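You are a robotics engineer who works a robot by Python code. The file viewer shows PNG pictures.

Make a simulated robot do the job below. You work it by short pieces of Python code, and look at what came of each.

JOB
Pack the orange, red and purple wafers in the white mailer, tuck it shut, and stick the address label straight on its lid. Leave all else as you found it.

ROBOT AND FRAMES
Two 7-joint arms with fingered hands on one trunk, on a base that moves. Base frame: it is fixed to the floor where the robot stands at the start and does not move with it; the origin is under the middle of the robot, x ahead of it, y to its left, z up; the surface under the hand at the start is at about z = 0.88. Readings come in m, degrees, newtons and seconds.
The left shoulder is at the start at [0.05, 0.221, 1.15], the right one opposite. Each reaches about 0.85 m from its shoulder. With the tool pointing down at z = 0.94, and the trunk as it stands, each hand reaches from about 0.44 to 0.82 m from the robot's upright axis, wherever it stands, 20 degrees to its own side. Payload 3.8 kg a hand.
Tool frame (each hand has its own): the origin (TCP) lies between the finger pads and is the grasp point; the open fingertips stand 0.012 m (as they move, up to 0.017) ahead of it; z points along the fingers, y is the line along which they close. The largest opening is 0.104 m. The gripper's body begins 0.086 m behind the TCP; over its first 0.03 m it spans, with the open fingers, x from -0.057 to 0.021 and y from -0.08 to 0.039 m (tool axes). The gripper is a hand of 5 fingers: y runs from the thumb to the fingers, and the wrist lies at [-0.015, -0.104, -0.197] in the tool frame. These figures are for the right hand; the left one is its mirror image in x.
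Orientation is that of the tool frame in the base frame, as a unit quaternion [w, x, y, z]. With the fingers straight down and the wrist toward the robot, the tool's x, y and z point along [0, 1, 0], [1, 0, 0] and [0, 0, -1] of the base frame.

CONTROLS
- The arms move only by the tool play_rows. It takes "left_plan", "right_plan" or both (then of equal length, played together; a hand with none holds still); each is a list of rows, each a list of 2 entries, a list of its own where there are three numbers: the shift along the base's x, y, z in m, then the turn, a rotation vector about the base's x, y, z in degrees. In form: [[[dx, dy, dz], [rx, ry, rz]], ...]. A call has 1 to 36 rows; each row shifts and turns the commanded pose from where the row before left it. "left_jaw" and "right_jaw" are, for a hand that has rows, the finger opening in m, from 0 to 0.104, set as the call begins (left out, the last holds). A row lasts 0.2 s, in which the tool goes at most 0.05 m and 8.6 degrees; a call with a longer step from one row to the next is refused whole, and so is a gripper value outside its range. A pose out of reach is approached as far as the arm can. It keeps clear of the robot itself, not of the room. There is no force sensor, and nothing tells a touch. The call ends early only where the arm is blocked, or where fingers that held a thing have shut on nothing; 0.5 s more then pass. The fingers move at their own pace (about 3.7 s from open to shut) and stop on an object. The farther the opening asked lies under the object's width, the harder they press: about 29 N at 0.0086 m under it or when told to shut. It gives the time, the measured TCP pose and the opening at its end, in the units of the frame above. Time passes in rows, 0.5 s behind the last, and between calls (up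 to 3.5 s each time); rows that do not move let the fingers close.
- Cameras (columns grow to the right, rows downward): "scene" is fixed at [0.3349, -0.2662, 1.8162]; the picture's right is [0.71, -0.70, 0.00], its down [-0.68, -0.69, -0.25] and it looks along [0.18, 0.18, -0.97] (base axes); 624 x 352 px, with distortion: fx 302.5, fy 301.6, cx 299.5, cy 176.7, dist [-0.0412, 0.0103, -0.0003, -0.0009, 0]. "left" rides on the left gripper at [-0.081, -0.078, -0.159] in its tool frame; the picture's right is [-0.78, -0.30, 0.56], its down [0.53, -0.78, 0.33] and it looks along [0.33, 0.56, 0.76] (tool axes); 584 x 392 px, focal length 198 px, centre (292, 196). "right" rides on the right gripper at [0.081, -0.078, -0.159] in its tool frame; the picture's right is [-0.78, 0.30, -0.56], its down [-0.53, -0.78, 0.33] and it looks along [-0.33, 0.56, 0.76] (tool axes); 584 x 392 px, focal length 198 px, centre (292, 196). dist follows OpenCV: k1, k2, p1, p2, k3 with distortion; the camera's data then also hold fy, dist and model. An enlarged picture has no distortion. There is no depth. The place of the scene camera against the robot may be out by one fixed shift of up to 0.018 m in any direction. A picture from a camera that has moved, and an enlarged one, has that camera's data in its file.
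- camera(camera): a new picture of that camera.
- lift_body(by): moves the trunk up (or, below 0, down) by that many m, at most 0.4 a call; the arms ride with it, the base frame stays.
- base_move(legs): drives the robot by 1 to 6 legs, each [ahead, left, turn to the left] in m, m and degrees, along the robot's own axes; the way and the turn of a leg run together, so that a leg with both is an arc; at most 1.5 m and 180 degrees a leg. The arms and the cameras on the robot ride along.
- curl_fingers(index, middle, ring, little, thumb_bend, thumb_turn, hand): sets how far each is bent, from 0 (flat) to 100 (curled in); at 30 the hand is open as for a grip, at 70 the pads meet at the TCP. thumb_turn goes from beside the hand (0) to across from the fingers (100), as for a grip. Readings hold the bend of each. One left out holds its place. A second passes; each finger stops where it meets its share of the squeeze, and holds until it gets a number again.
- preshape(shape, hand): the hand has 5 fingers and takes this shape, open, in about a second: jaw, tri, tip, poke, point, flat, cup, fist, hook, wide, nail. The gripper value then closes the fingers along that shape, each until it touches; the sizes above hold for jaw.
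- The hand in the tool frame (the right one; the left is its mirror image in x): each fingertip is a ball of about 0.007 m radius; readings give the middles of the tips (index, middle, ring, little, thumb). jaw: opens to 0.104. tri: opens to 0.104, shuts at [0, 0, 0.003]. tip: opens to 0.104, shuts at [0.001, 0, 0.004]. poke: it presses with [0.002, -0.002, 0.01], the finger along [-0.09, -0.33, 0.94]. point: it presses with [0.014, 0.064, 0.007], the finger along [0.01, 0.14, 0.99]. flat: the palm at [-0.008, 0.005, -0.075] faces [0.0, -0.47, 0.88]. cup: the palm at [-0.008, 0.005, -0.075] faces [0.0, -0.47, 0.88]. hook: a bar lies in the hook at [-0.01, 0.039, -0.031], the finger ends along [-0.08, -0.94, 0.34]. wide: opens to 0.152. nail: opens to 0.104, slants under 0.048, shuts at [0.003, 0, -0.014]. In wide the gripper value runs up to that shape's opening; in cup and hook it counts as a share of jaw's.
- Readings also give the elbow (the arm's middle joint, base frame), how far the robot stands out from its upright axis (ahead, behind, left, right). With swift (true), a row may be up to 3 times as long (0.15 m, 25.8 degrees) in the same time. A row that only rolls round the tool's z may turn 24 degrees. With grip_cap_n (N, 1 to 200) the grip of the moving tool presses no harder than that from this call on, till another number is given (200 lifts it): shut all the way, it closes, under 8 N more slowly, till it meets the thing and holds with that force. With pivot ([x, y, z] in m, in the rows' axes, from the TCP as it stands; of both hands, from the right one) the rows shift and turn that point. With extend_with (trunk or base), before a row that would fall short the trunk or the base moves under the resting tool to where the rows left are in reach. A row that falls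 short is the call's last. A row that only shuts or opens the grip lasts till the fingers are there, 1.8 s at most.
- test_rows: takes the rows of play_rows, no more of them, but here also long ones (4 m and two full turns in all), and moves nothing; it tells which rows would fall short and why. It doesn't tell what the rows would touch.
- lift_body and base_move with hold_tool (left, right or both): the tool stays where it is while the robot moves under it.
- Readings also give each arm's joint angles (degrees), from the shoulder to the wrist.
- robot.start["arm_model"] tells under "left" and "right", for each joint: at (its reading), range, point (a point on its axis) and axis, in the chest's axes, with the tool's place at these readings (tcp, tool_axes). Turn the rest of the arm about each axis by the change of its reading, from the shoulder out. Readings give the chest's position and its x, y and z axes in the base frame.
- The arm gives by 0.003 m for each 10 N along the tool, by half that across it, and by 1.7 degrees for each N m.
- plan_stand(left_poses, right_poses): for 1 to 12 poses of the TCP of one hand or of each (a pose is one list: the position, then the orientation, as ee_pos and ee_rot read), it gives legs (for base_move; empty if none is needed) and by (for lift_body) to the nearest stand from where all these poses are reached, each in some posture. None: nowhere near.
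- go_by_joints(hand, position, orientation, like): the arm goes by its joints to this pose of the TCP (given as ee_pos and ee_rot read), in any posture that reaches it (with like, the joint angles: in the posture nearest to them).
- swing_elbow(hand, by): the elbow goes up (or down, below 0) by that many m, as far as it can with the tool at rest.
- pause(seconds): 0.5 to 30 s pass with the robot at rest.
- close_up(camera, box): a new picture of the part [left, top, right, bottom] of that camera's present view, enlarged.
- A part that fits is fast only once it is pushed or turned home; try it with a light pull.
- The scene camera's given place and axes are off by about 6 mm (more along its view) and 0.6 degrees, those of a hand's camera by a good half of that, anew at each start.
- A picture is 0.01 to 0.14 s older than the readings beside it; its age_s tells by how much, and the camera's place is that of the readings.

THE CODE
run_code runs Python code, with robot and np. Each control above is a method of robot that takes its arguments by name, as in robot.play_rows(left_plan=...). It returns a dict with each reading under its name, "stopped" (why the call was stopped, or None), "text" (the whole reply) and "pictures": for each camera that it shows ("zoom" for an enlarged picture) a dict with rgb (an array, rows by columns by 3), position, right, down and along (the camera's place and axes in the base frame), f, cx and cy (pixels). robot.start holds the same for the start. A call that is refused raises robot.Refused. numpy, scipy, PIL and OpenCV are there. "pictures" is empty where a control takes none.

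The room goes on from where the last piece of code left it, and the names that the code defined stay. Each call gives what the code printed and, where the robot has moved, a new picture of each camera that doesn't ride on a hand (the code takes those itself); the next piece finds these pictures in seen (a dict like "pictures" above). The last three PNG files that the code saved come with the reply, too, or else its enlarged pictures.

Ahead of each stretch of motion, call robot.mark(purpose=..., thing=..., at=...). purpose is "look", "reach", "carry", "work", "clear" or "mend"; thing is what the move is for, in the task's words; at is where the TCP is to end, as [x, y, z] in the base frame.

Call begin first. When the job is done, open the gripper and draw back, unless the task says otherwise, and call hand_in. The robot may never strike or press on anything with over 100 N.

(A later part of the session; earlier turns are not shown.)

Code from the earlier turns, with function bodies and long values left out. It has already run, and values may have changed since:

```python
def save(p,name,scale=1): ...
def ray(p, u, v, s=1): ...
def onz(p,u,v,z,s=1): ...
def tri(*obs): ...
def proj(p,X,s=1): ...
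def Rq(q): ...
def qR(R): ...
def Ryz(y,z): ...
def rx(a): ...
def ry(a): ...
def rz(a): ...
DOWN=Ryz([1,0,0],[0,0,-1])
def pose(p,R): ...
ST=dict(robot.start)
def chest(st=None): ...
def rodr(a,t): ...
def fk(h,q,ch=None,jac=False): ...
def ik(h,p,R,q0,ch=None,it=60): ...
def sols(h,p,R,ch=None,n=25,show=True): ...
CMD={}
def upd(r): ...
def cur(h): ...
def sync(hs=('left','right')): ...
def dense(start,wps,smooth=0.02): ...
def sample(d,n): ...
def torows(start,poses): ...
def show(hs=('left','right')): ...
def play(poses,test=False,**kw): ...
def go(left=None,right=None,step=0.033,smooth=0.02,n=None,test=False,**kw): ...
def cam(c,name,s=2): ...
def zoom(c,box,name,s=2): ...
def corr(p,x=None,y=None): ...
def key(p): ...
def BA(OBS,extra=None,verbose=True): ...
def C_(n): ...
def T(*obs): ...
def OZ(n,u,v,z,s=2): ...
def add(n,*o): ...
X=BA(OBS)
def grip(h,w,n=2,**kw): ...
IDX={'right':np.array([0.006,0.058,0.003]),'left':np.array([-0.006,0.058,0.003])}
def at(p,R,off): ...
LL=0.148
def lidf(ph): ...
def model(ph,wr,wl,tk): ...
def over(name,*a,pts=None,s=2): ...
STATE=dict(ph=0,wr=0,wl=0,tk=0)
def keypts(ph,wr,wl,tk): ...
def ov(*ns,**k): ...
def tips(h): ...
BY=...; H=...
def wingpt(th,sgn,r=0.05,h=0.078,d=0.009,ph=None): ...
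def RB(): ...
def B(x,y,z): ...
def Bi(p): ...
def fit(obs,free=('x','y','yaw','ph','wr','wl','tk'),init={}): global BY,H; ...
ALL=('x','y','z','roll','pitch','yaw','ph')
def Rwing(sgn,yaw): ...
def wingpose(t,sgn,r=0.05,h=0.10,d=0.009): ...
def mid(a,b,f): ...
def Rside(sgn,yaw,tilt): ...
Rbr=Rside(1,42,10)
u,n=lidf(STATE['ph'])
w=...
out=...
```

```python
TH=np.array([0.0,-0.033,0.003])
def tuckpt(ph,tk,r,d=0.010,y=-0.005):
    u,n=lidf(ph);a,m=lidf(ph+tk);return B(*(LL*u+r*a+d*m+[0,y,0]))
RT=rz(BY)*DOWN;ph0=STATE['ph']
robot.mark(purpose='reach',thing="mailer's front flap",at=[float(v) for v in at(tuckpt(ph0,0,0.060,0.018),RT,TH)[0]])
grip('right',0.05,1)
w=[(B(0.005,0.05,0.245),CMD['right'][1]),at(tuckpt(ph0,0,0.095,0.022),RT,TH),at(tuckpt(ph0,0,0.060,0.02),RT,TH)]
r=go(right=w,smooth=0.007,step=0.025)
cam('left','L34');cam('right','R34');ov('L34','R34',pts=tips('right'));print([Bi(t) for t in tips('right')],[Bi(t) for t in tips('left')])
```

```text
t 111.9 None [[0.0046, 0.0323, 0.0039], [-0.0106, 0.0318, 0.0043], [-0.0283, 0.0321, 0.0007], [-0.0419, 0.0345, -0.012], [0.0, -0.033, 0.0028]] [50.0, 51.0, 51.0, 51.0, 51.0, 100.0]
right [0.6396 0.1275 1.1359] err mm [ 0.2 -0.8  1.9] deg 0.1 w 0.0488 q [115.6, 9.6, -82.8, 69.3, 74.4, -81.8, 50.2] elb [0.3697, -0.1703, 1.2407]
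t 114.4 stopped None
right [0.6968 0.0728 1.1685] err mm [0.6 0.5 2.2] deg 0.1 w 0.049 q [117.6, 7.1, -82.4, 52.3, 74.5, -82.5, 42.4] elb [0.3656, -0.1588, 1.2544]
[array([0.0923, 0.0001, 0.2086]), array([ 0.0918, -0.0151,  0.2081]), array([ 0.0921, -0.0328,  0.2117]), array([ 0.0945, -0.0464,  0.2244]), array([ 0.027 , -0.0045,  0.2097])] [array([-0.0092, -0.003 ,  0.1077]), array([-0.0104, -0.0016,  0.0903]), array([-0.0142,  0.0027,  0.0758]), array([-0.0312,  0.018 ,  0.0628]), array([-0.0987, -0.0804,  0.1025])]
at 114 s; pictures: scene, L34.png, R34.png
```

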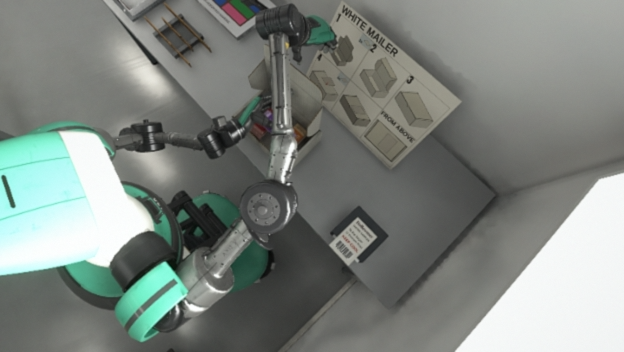

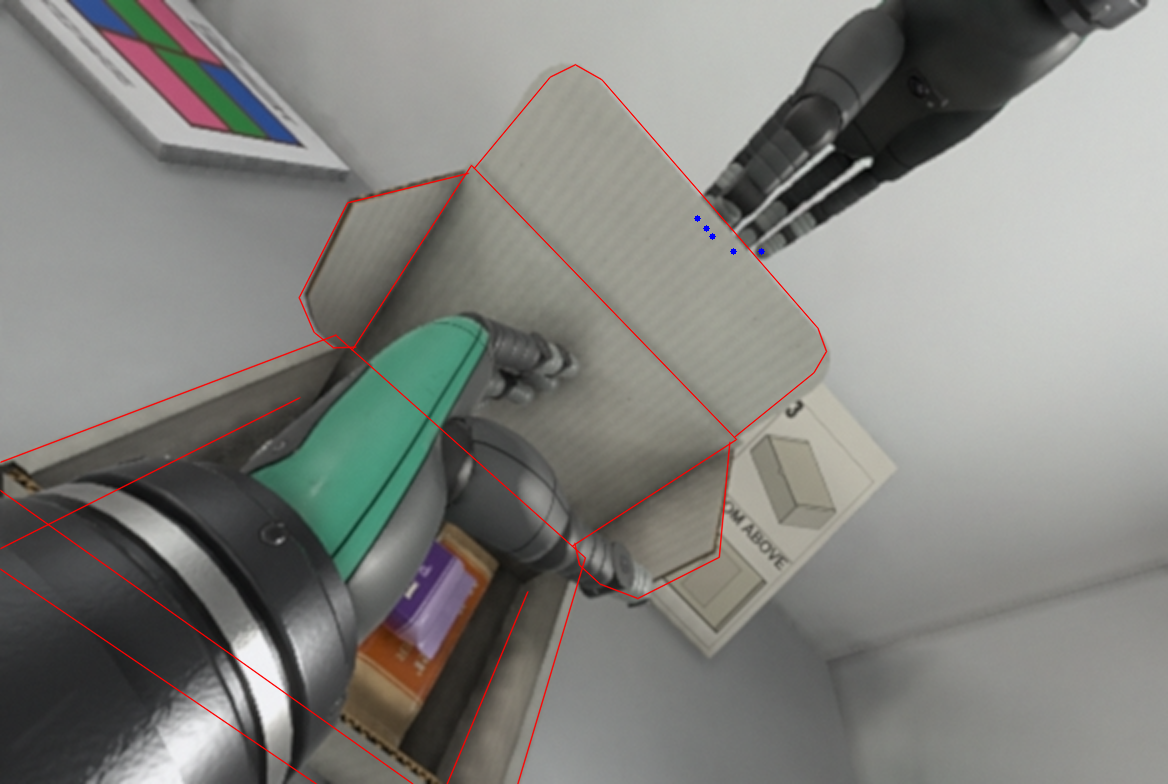

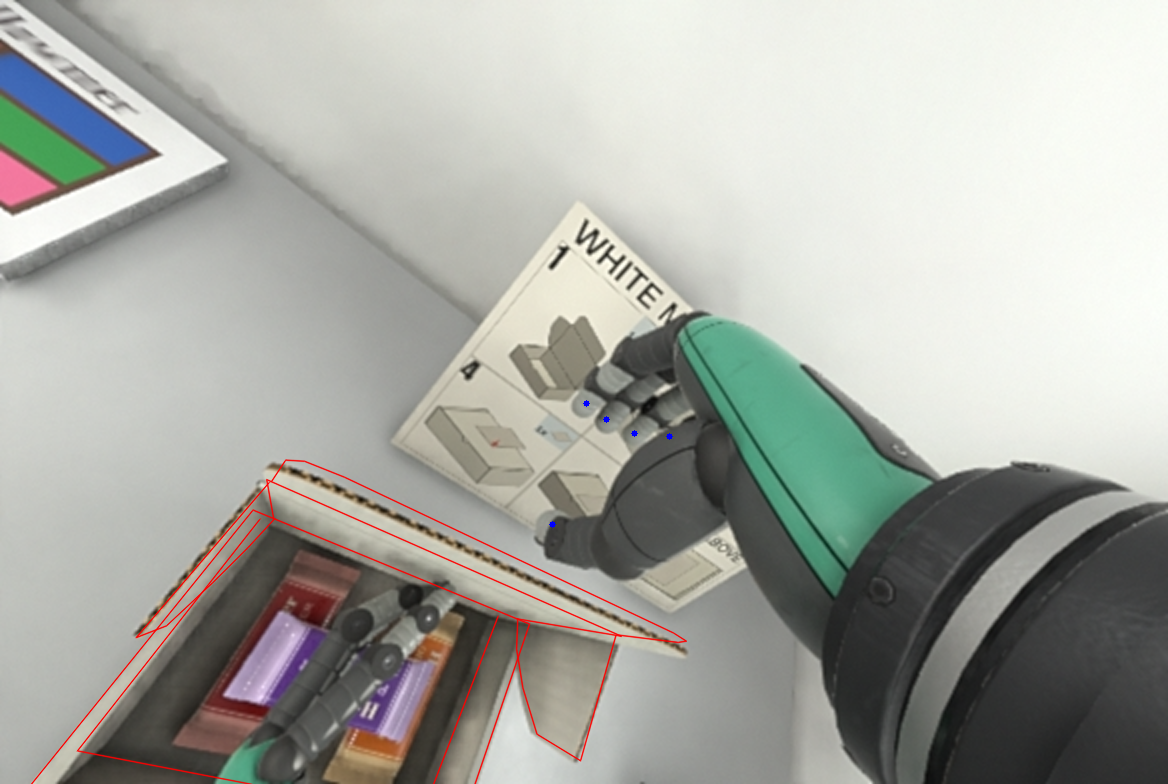

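```python
ph0=-1.0
def rr(a): return 0.058-0.006*np.radians(a)
w=[at(tuckpt(ph0,t,rr(t))-[0,0,0.002],RT,TH) for t in range(0,76,15)]
robot.mark(purpose='work',thing="mailer's front flap",at=[float(v) for v in w[-1][0]])
r=go(right=w,smooth=0.003,step=0.012)
STATE['tk']=75;STATE['ph']=ph0
cam('left','L35');cam('right','R35');zoom('scene',[180,0,360,175],'S35');ov('L35','R35','S35');print([Bi(t) for t in tips('right')],[Bi(t) for t in tips('left')])
```

```text
t 116.6 stopped None
right [0.6269 0.0674 1.134 ] err mm [-0.2 -1.4  5.6] deg 0.1 w 0.0503 q [116.0, 20.0, -83.4, 81.1, 73.6, -85.6, 58.1] elb [0.3625, -0.2242, 1.2407]
[array([ 0.0222, -0.0018,  0.1741]), array([ 0.0217, -0.017 ,  0.1736]), array([ 0.0219, -0.0347,  0.1772]), array([ 0.0243, -0.0483,  0.1899]), array([-0.0447, -0.0061,  0.1749])] [array([-0.0105, -0.0055,  0.1038]), array([-0.0105, -0.0021,  0.0874]), array([-0.0145,  0.0021,  0.0729]), array([-0.0317,  0.0173,  0.06  ]), array([-0.0975, -0.0813,  0.1008])]
at 118 s; pictures: scene, L35.png, R35.png, S35.png
```

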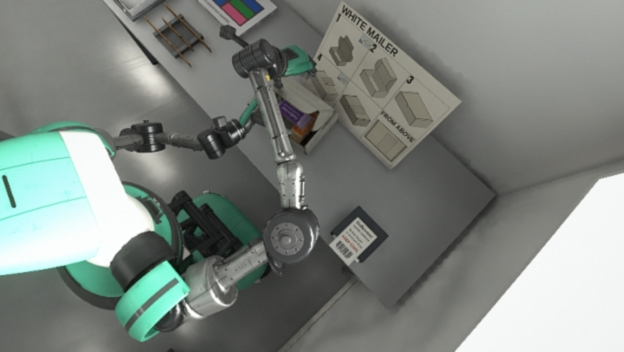

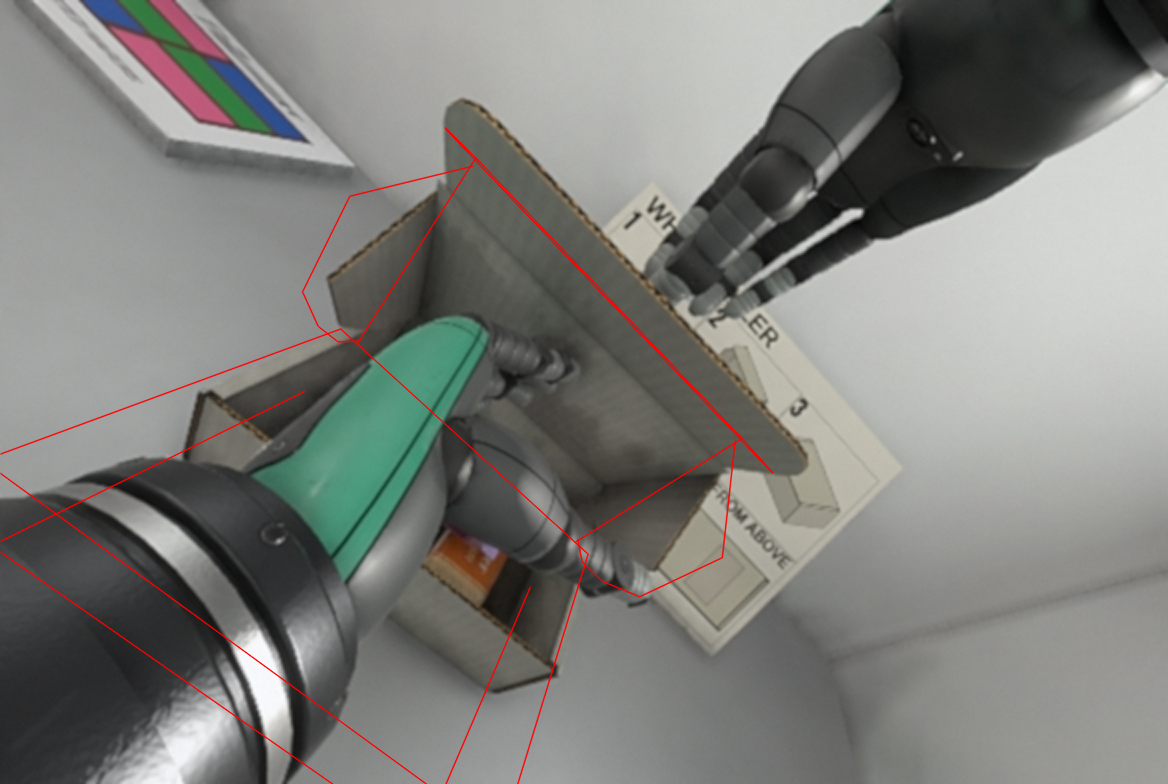

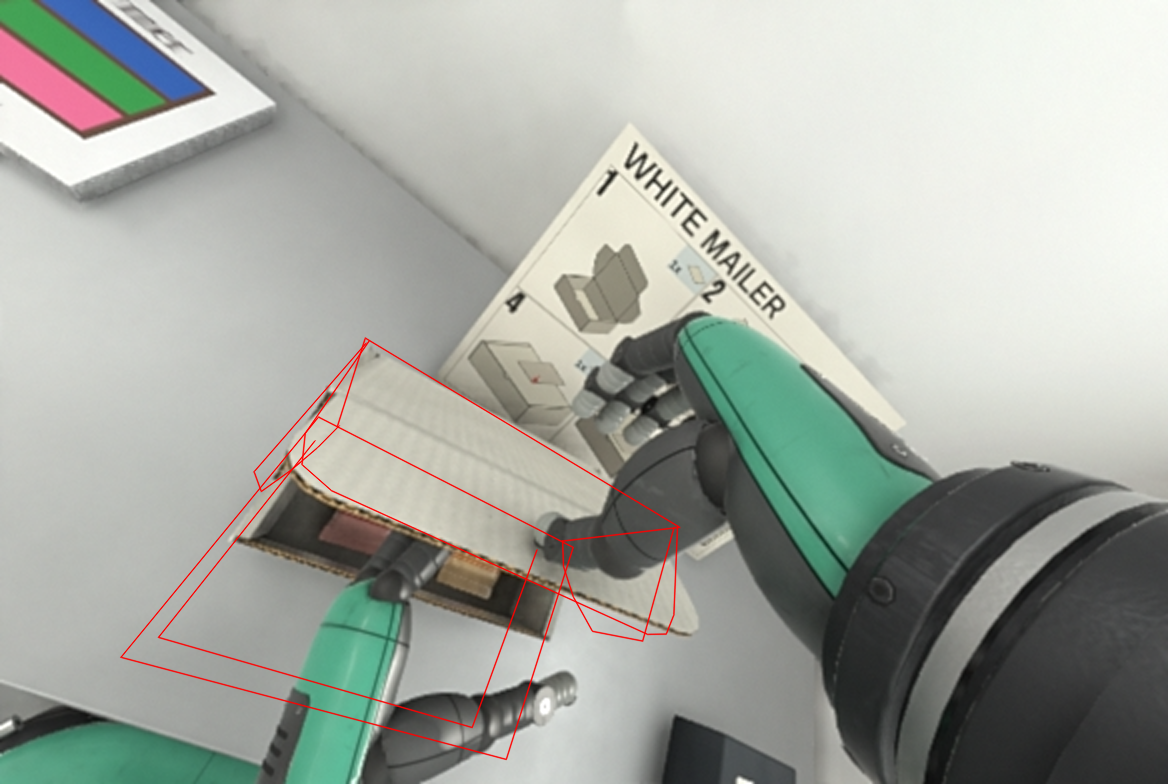

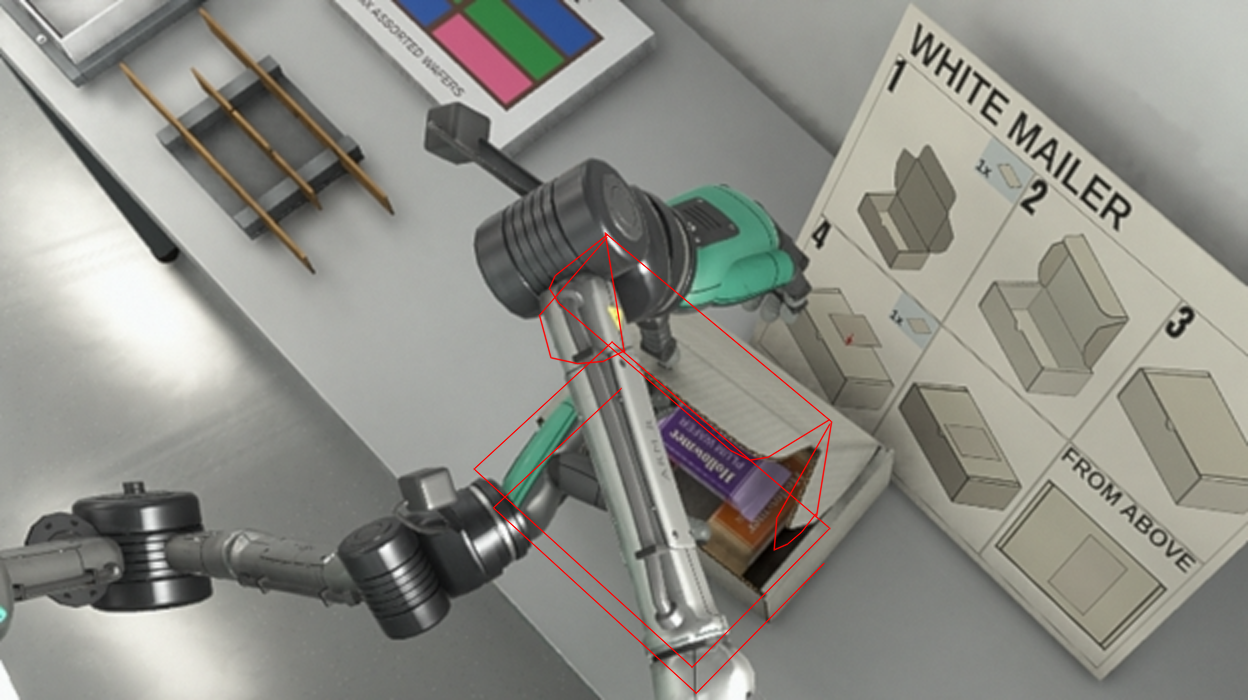

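```python
fit([('FLt','R35',227,541),('FRb','R35',548,639),('lidL','R35',328,391),('lidL','L35',439,181),('wLt','L35',329,279),('FLt','L35',199,394),('FRt','L35',558,671),('FRb','L35',494,692),('FRt','S35',768,598),('FRb','S35',768,621),('BRt','S35',893,449),('tL-tR','R35',340,504),('tL-tR','R35',640,618),('tL-tR','L35',520,155),('tL-tR','L35',770,412),('wRt','L35',656,568)],init=dict(x=705,ph=33,tk=15))
print([Bi(t) for t in tips('right')],[Bi(t) for t in tips('left')]);show()
zoom('scene',[280,75,370,165],'S35a');zoom('left',[80,60,260,240],'L35a');ov('R35')
```

```text
{'x': 706.0, 'y': 83.1, 'z': 956.0, 'roll': 0.0, 'pitch': 0.0, 'yaw': 6.9, 'ph': 31.7, 'wr': 73.3, 'wl': 83.2, 'tk': 12.9} [ 2.1 35.7  4.7  5.   6.   0.1  7.   3.8  0.9  6.8  6.7  6.3  8.4  3.2  4.7  1. ]
[array([-0.0479, -0.0037,  0.1741]), array([-0.0495, -0.0189,  0.1736]), array([-0.0504, -0.0365,  0.1772]), array([-0.049 , -0.0503,  0.1899]), array([-0.1149, -0.0033,  0.1749])] [array([-0.0807, -0.0052,  0.1038]), array([-0.0806, -0.0018,  0.0874]), array([-0.0842,  0.0028,  0.0729]), array([-0.1002,  0.0191,  0.06  ]), array([-0.1729, -0.0746,  0.1008])]
left [0.5835 0.0315 1.0565] err mm [-0.9  0.8 -2.4] deg 1.0 w 0.0975 q [36.1, 14.8, -48.0, 123.4, -25.3, -71.6, 131.4] elb [0.2435, 0.3459, 0.9063]
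right [0.6269 0.0674 1.134 ] err mm [-0.2 -1.4  5.6] deg 0.1 w 0.0503 q [116.0, 20.0, -83.4, 81.1, 73.6, -85.6, 58.1] elb [0.3625, -0.2242, 1.2407]
at 120 s; pictures: S35a.png, L35a.png, R35.png
```

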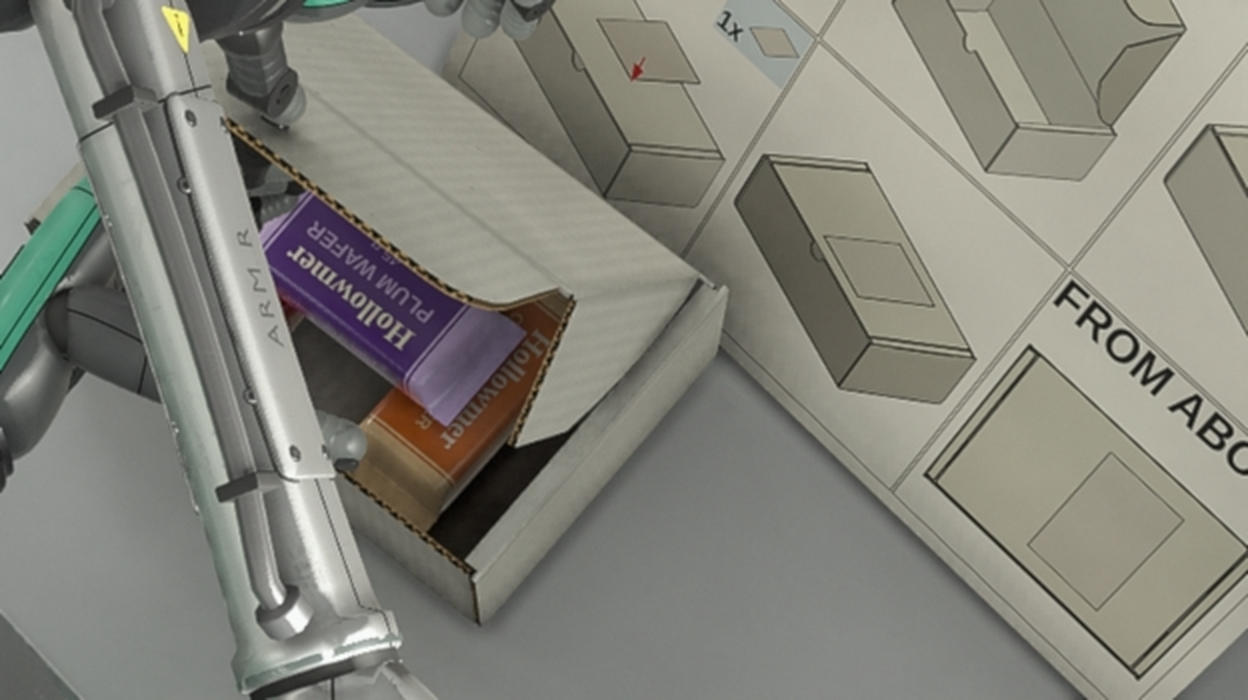

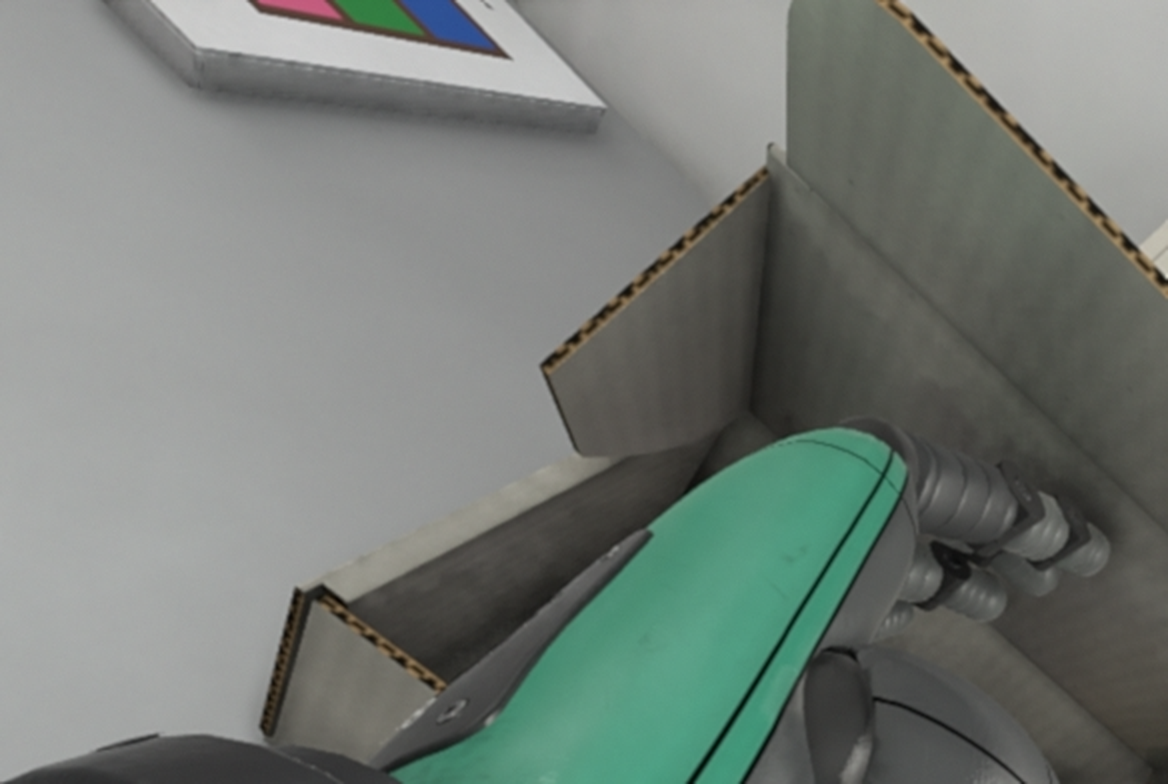

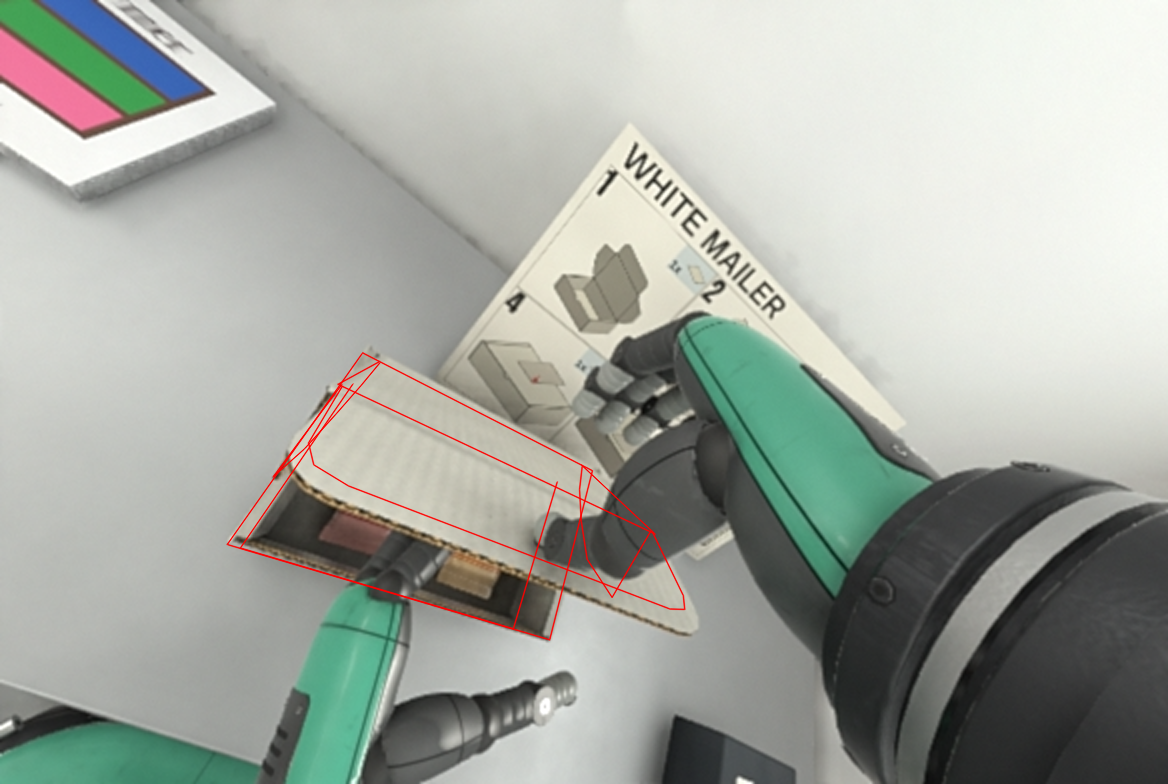

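```python
fit([('FLt','R35',227,541),('FRt','R35',548,639),('BLt','R35',368,345),('lidL','R35',328,391),('lidL','L35a',770,145),('wLt','L35a',543,368),('wLl','L35a',577,455),('FLt','L35a',298,590),('FLb','L35a',261,735),('FRt','L35',558,671),('FRb','L35',494,692),('FRt','S35a',477,574),('FRb','S35a',480,626),('BRt','S35a',729,288),('BRb','S35a',719,352),('lidR','S35a',566,290),('wRt','S35a',513,443),('tL-tR','R35',340,504),('tL-tR','R35',640,618),('tL-tR','L35',520,155),('tL-tR','L35',770,412),('wRt','L35',656,568)],free=ALL+('wl','wr','tk'))
print([Bi(t) for t in tips('right')],[Bi(t) for t in tips('left')]);print(B(-.154,-.119,-.073),B(-.154,.119,-.073),B(0,-.119,-.073),B(0,.119,-.073))
cam('left','L36');cam('right','R36');zoom('scene',[180,0,400,195],'S36');ov('L36','R36','S36')
```

```text
{'x': 707.7, 'y': 80.4, 'z': 970.1, 'roll': -0.4, 'pitch': -4.9, 'yaw': 5.5, 'ph': 32.0, 'wr': 80.8, 'wl': 84.6, 'tk': 7.2} [3.4 1.2 1.6 0.6 2.  1.2 0.2 0.7 1.1 6.9 9.2 2.2 0.2 2.1 2.4 2.4 2.3 0.3 1.6 1.5 0.3 4.1]
[array([-0.0353, -0.0031,  0.1635]), array([-0.0365, -0.0183,  0.1631]), array([-0.0368, -0.036 ,  0.1666]), array([-0.0339, -0.0498,  0.179 ]), array([-0.102 , -0.0045,  0.1701])] [array([-0.074 , -0.0049,  0.0963]), array([-0.0753, -0.0014,  0.08  ]), array([-0.0803,  0.0031,  0.0659]), array([-0.0978,  0.0191,  0.0546]), array([-0.1643, -0.0767,  0.1006])]
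[ 0.5726 -0.0527  0.885 ] [0.5499 0.1842 0.8834] [ 0.7253 -0.0379  0.8982] [0.7026 0.199  0.8966]
at 122 s; pictures: L36.png, R36.png, S36.png
```

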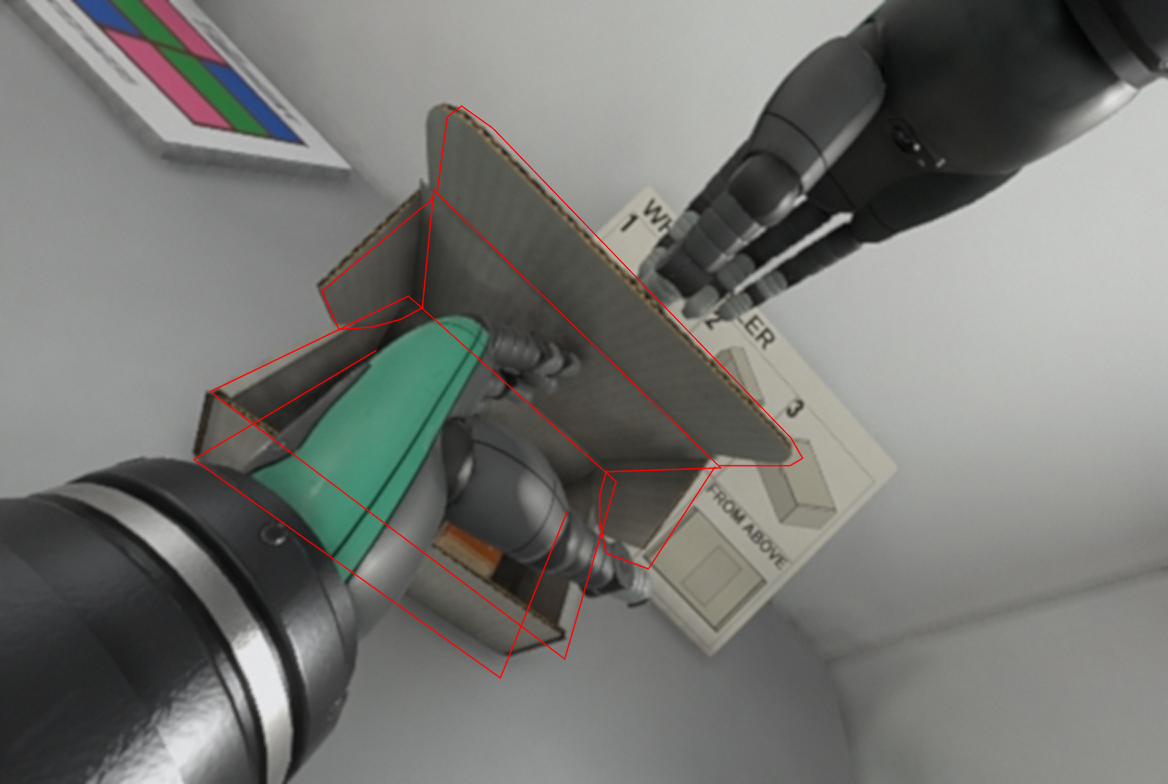

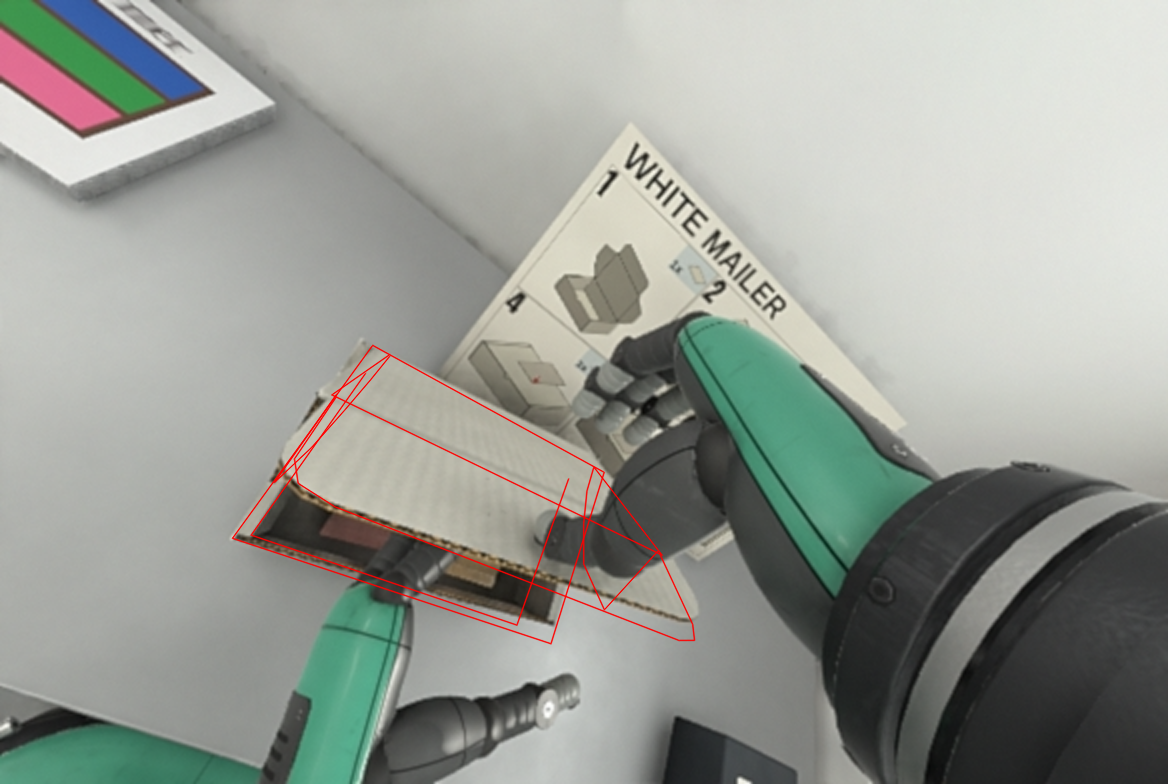

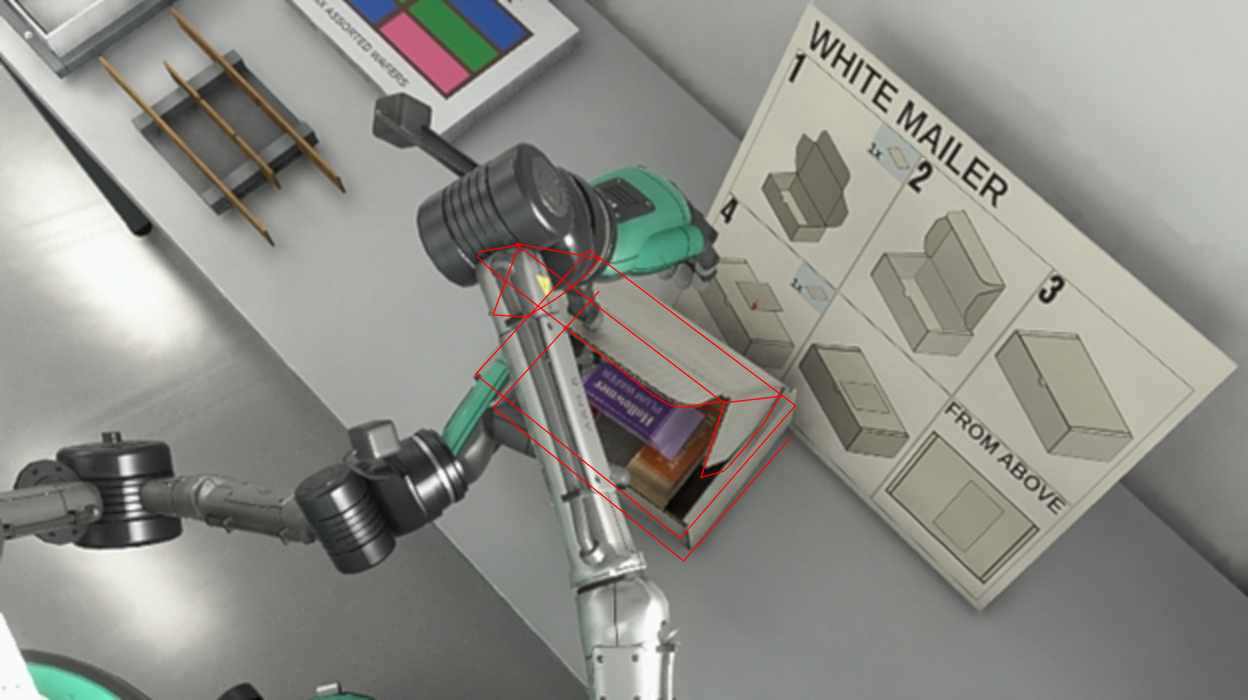

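```python
pL,RL_=CMD['left'];pR,RR_=CMD['right']
robot.mark(purpose='mend',thing="mailer's lid",at=[float(v) for v in pL+[-0.05,0,-0.015]])
r=go(left=[(pL+[-0.05,0,-0.015],RL_)],right=[(pR+[0.0,0,-0.012],RR_)],n=8)
cam('left','L37');cam('right','R37');zoom('scene',[220,35,400,185],'S37')
```

```text
t 123.7 stopped None
left [0.5323 0.0308 1.0441] err mm [-2.1  0.1  0.2] deg 0.2 w 0.0971 q [30.0, 17.2, -52.3, 131.0, -32.0, -74.3, 132.8] elb [0.2144, 0.355, 0.8912]
right [0.6272 0.0676 1.119 ] err mm [ 0.1 -1.2  2.6] deg 0.2 w 0.0496 q [114.8, 20.6, -84.1, 82.6, 72.5, -84.7, 59.1] elb [0.3608, -0.2243, 1.2348]
at 125 s; pictures: scene, L37.png, R37.png, S37.png
```

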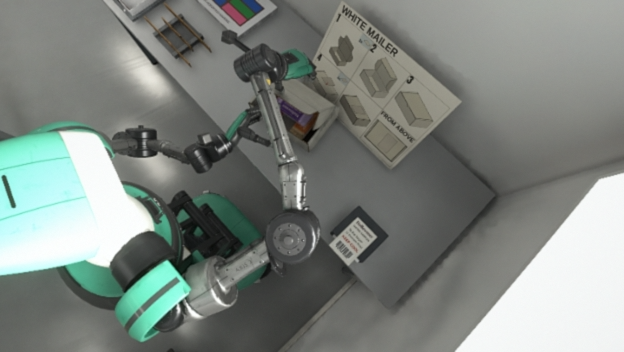

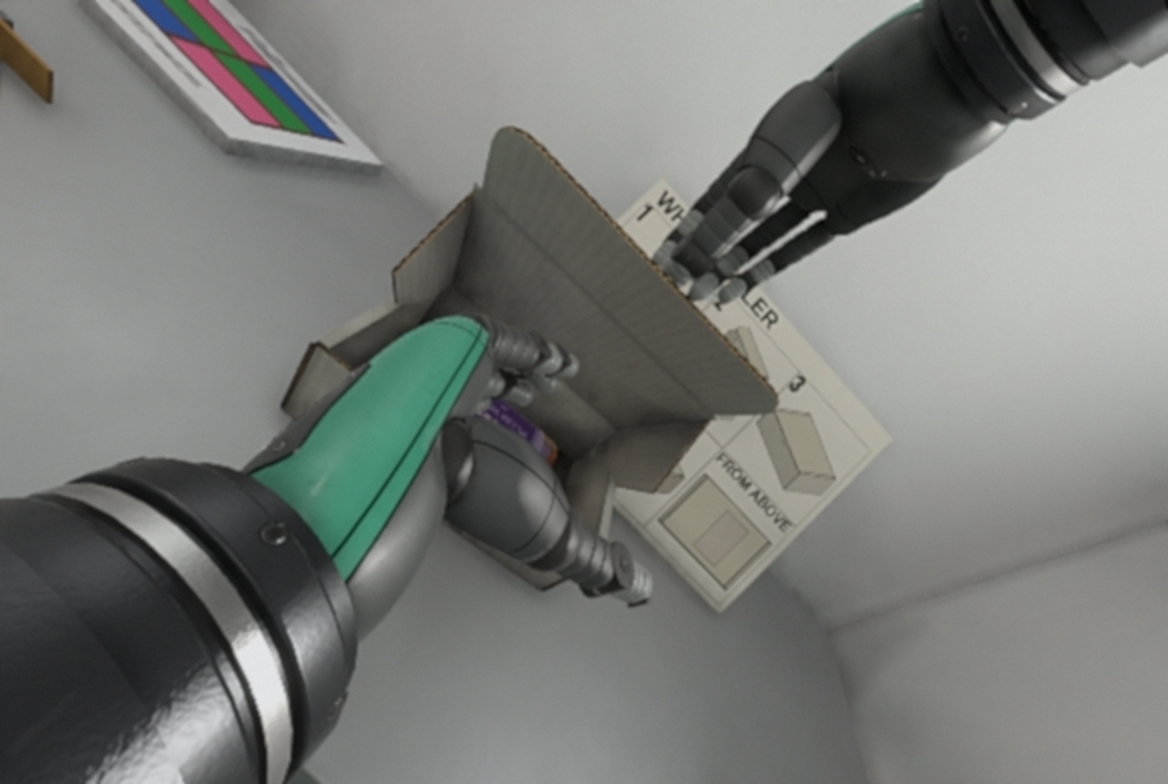

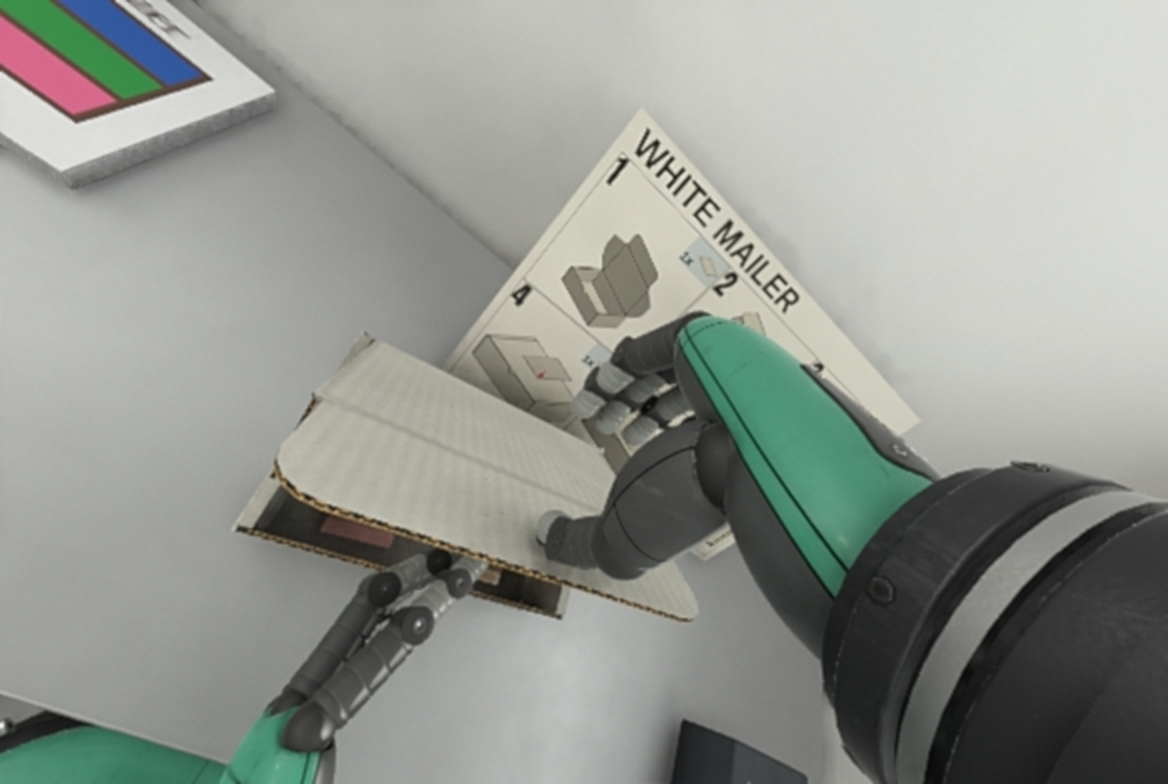

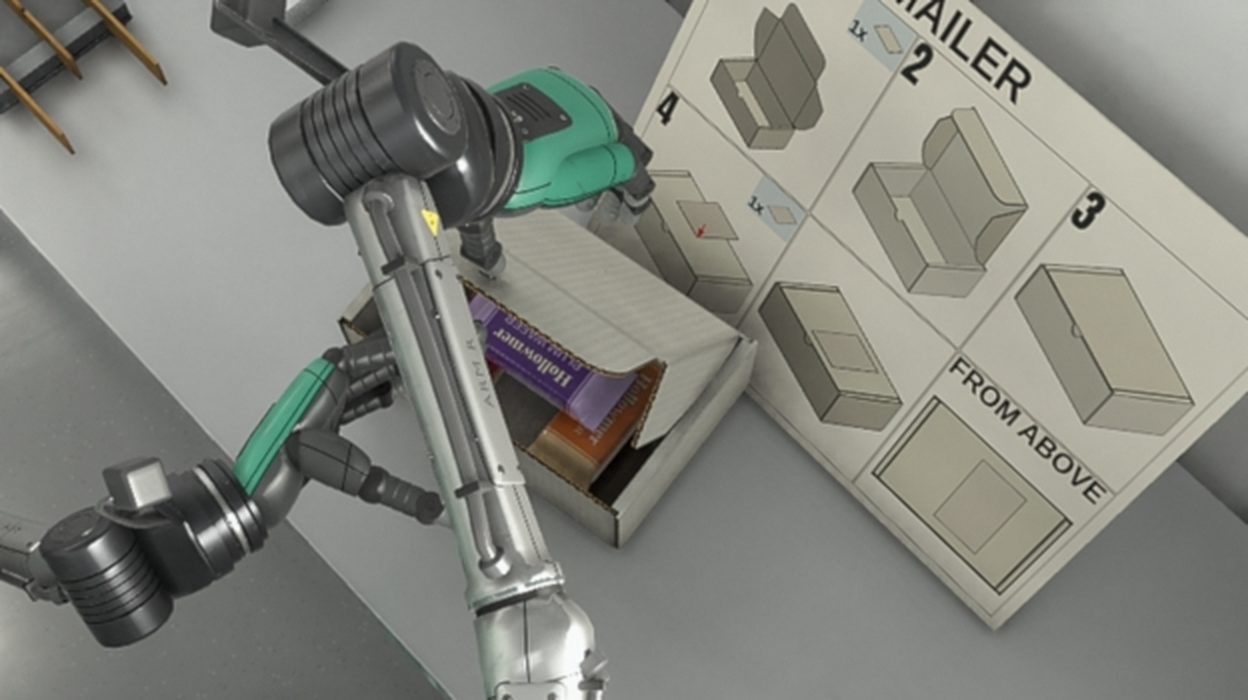

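```python
fit([('FLt','R37',231,530),('FRt','R37',560,619),('BLt','R37',363,329),('lidL','R37',314,394),('lidL','L37',476,184),('wLt','L37',392,273),('wLl','L37',395,303),('FLt','L37',311,345),('FLb','L37',281,406),('FRb','L37',542,591),('FRt','S37',616,518),('FRb','S37',617,549),('BRt','S37',757,342),('FLt','S37',338,322),('lidR','S37',661,360),('wRt','S37',634,447),('tL-tR','R37',340,513),('tL-tR','R37',640,607),('tL-tR','L37',560,168),('tL-tR','L37',750,367),('wRt','L37',656,492)],free=ALL+('wl','wr','tk'))
print([Bi(t) for t in tips('right')],[Bi(t) for t in tips('left')]);print(B(-.154,-.119,-.073),B(-.154,.119,-.073),B(0,-.119,-.073),B(0,.119,-.073))
print('card',OZ('S37',995,631,X['cardBR'][2]),X['cardBR'],T(('R37',642,107),('L37',665,179)),X['cardTL'])
zoom('scene',[280,75,370,165],'S37a');zoom('left',[130,55,250,215],'L37a');ov('R37')
```

```text
{'x': 717.1, 'y': 90.8, 'z': 964.5, 'roll': -0.0, 'pitch': -3.9, 'yaw': 8.5, 'ph': 37.1, 'wr': 83.8, 'wl': 84.9, 'tk': 4.8} [1.1 1.2 1.  1.  0.6 1.3 0.8 0.9 2.1 2.2 1.1 1.6 0.9 3.3 2.3 1.2 1.  2.4 1.4 1.3 4.8]
[array([-0.0492, -0.0081,  0.1543]), array([-0.0512, -0.0232,  0.154 ]), array([-0.0523, -0.0408,  0.1577]), array([-0.0503, -0.0546,  0.1703]), array([-0.1151, -0.0077,  0.1592])] [array([-0.135 , -0.0005,  0.0943]), array([-0.1381,  0.0012,  0.0769]), array([-0.1423,  0.0059,  0.0626]), array([-0.1585,  0.0228,  0.0507]), array([-0.2319, -0.0686,  0.0953])]
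[ 0.5878 -0.0489  0.8811] [0.5524 0.1864 0.8811] [ 0.7397 -0.0261  0.8917] [0.7044 0.2092 0.8917]
card [ 0.7302 -0.2731  0.8878] [ 0.7307 -0.2723  0.8878] (array([0.8909, 0.1421, 1.1463]), array([0.0017, 0.0017])) [0.8889 0.1412 1.1438]
at 127 s; pictures: S37a.png, L37a.png, R37.png
```

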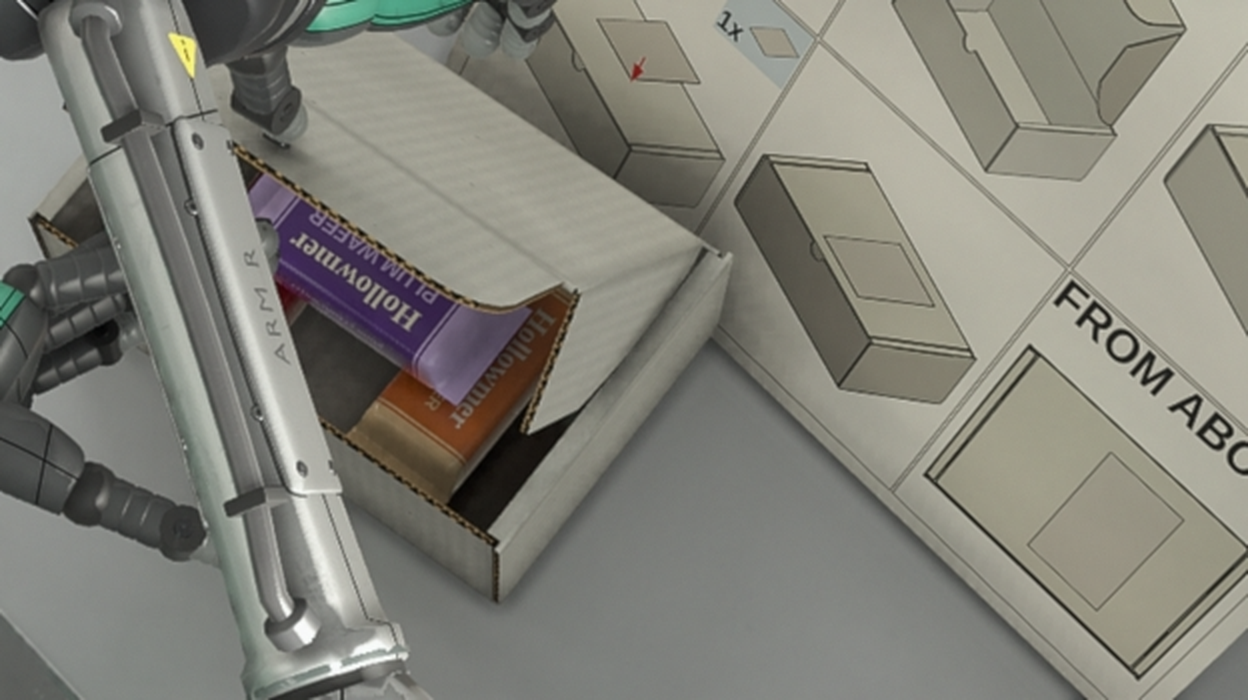

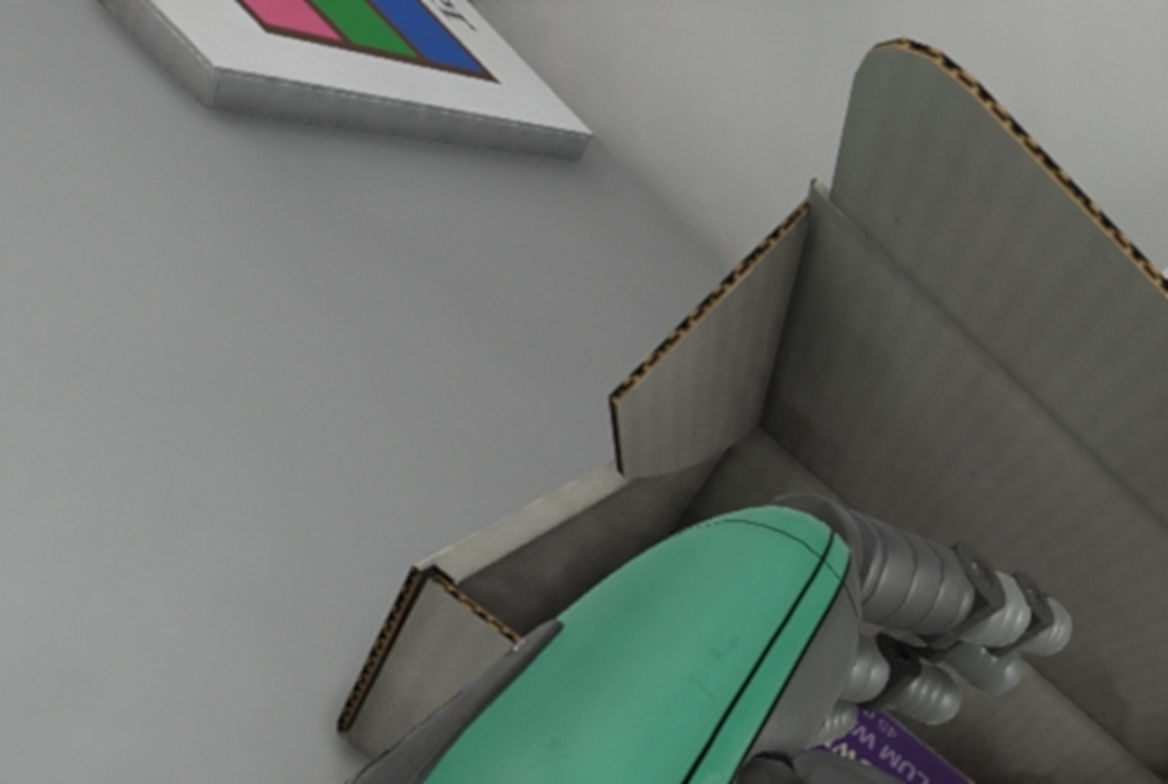

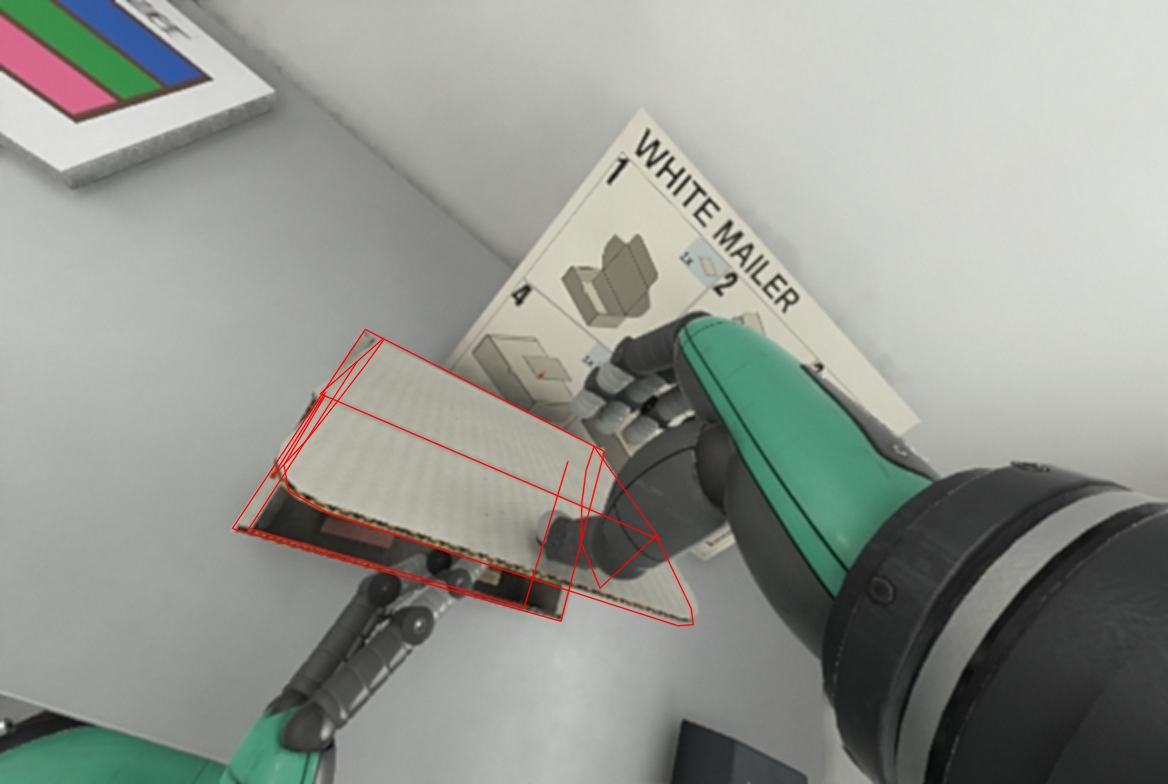

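```python
Rf=Rside(1,-6,65)
w=[(B(-0.19,-0.025,0.06),mid(CMD['left'][1],Rf,.7)),(B(-0.156,-0.025,0.04),Rf),(B(-0.153,-0.025,-0.02),Rf)]
robot.mark(purpose='mend',thing="white mailer",at=[float(v) for v in w[-1][0]])
r=go(left=w,step=0.02,smooth=0.006,left_jaw=0.042)
cam('left','L38');cam('right','R38');zoom('scene',[220,35,400,185],'S38');ov('L38','R38','S38');print([Bi(t) for t in tips('left')])
```

```text
t 131.8 stopped None
left [0.5705 0.0433 0.9346] err mm [-0.7 -0.3  0.6] deg 0.2 w 0.0418 q [55.9, 25.6, -51.3, 110.4, 32.1, -79.6, 71.8] elb [0.3072, 0.3981, 0.9777]
[array([-0.1274, -0.0348, -0.0224]), array([-0.1258, -0.0201, -0.0293]), array([-0.1229, -0.0037, -0.0331]), array([-0.1203,  0.0148, -0.0277]), array([-0.1826, -0.0234, -0.0199])]
at 132 s; pictures: scene, L38.png, R38.png, S38.png
```

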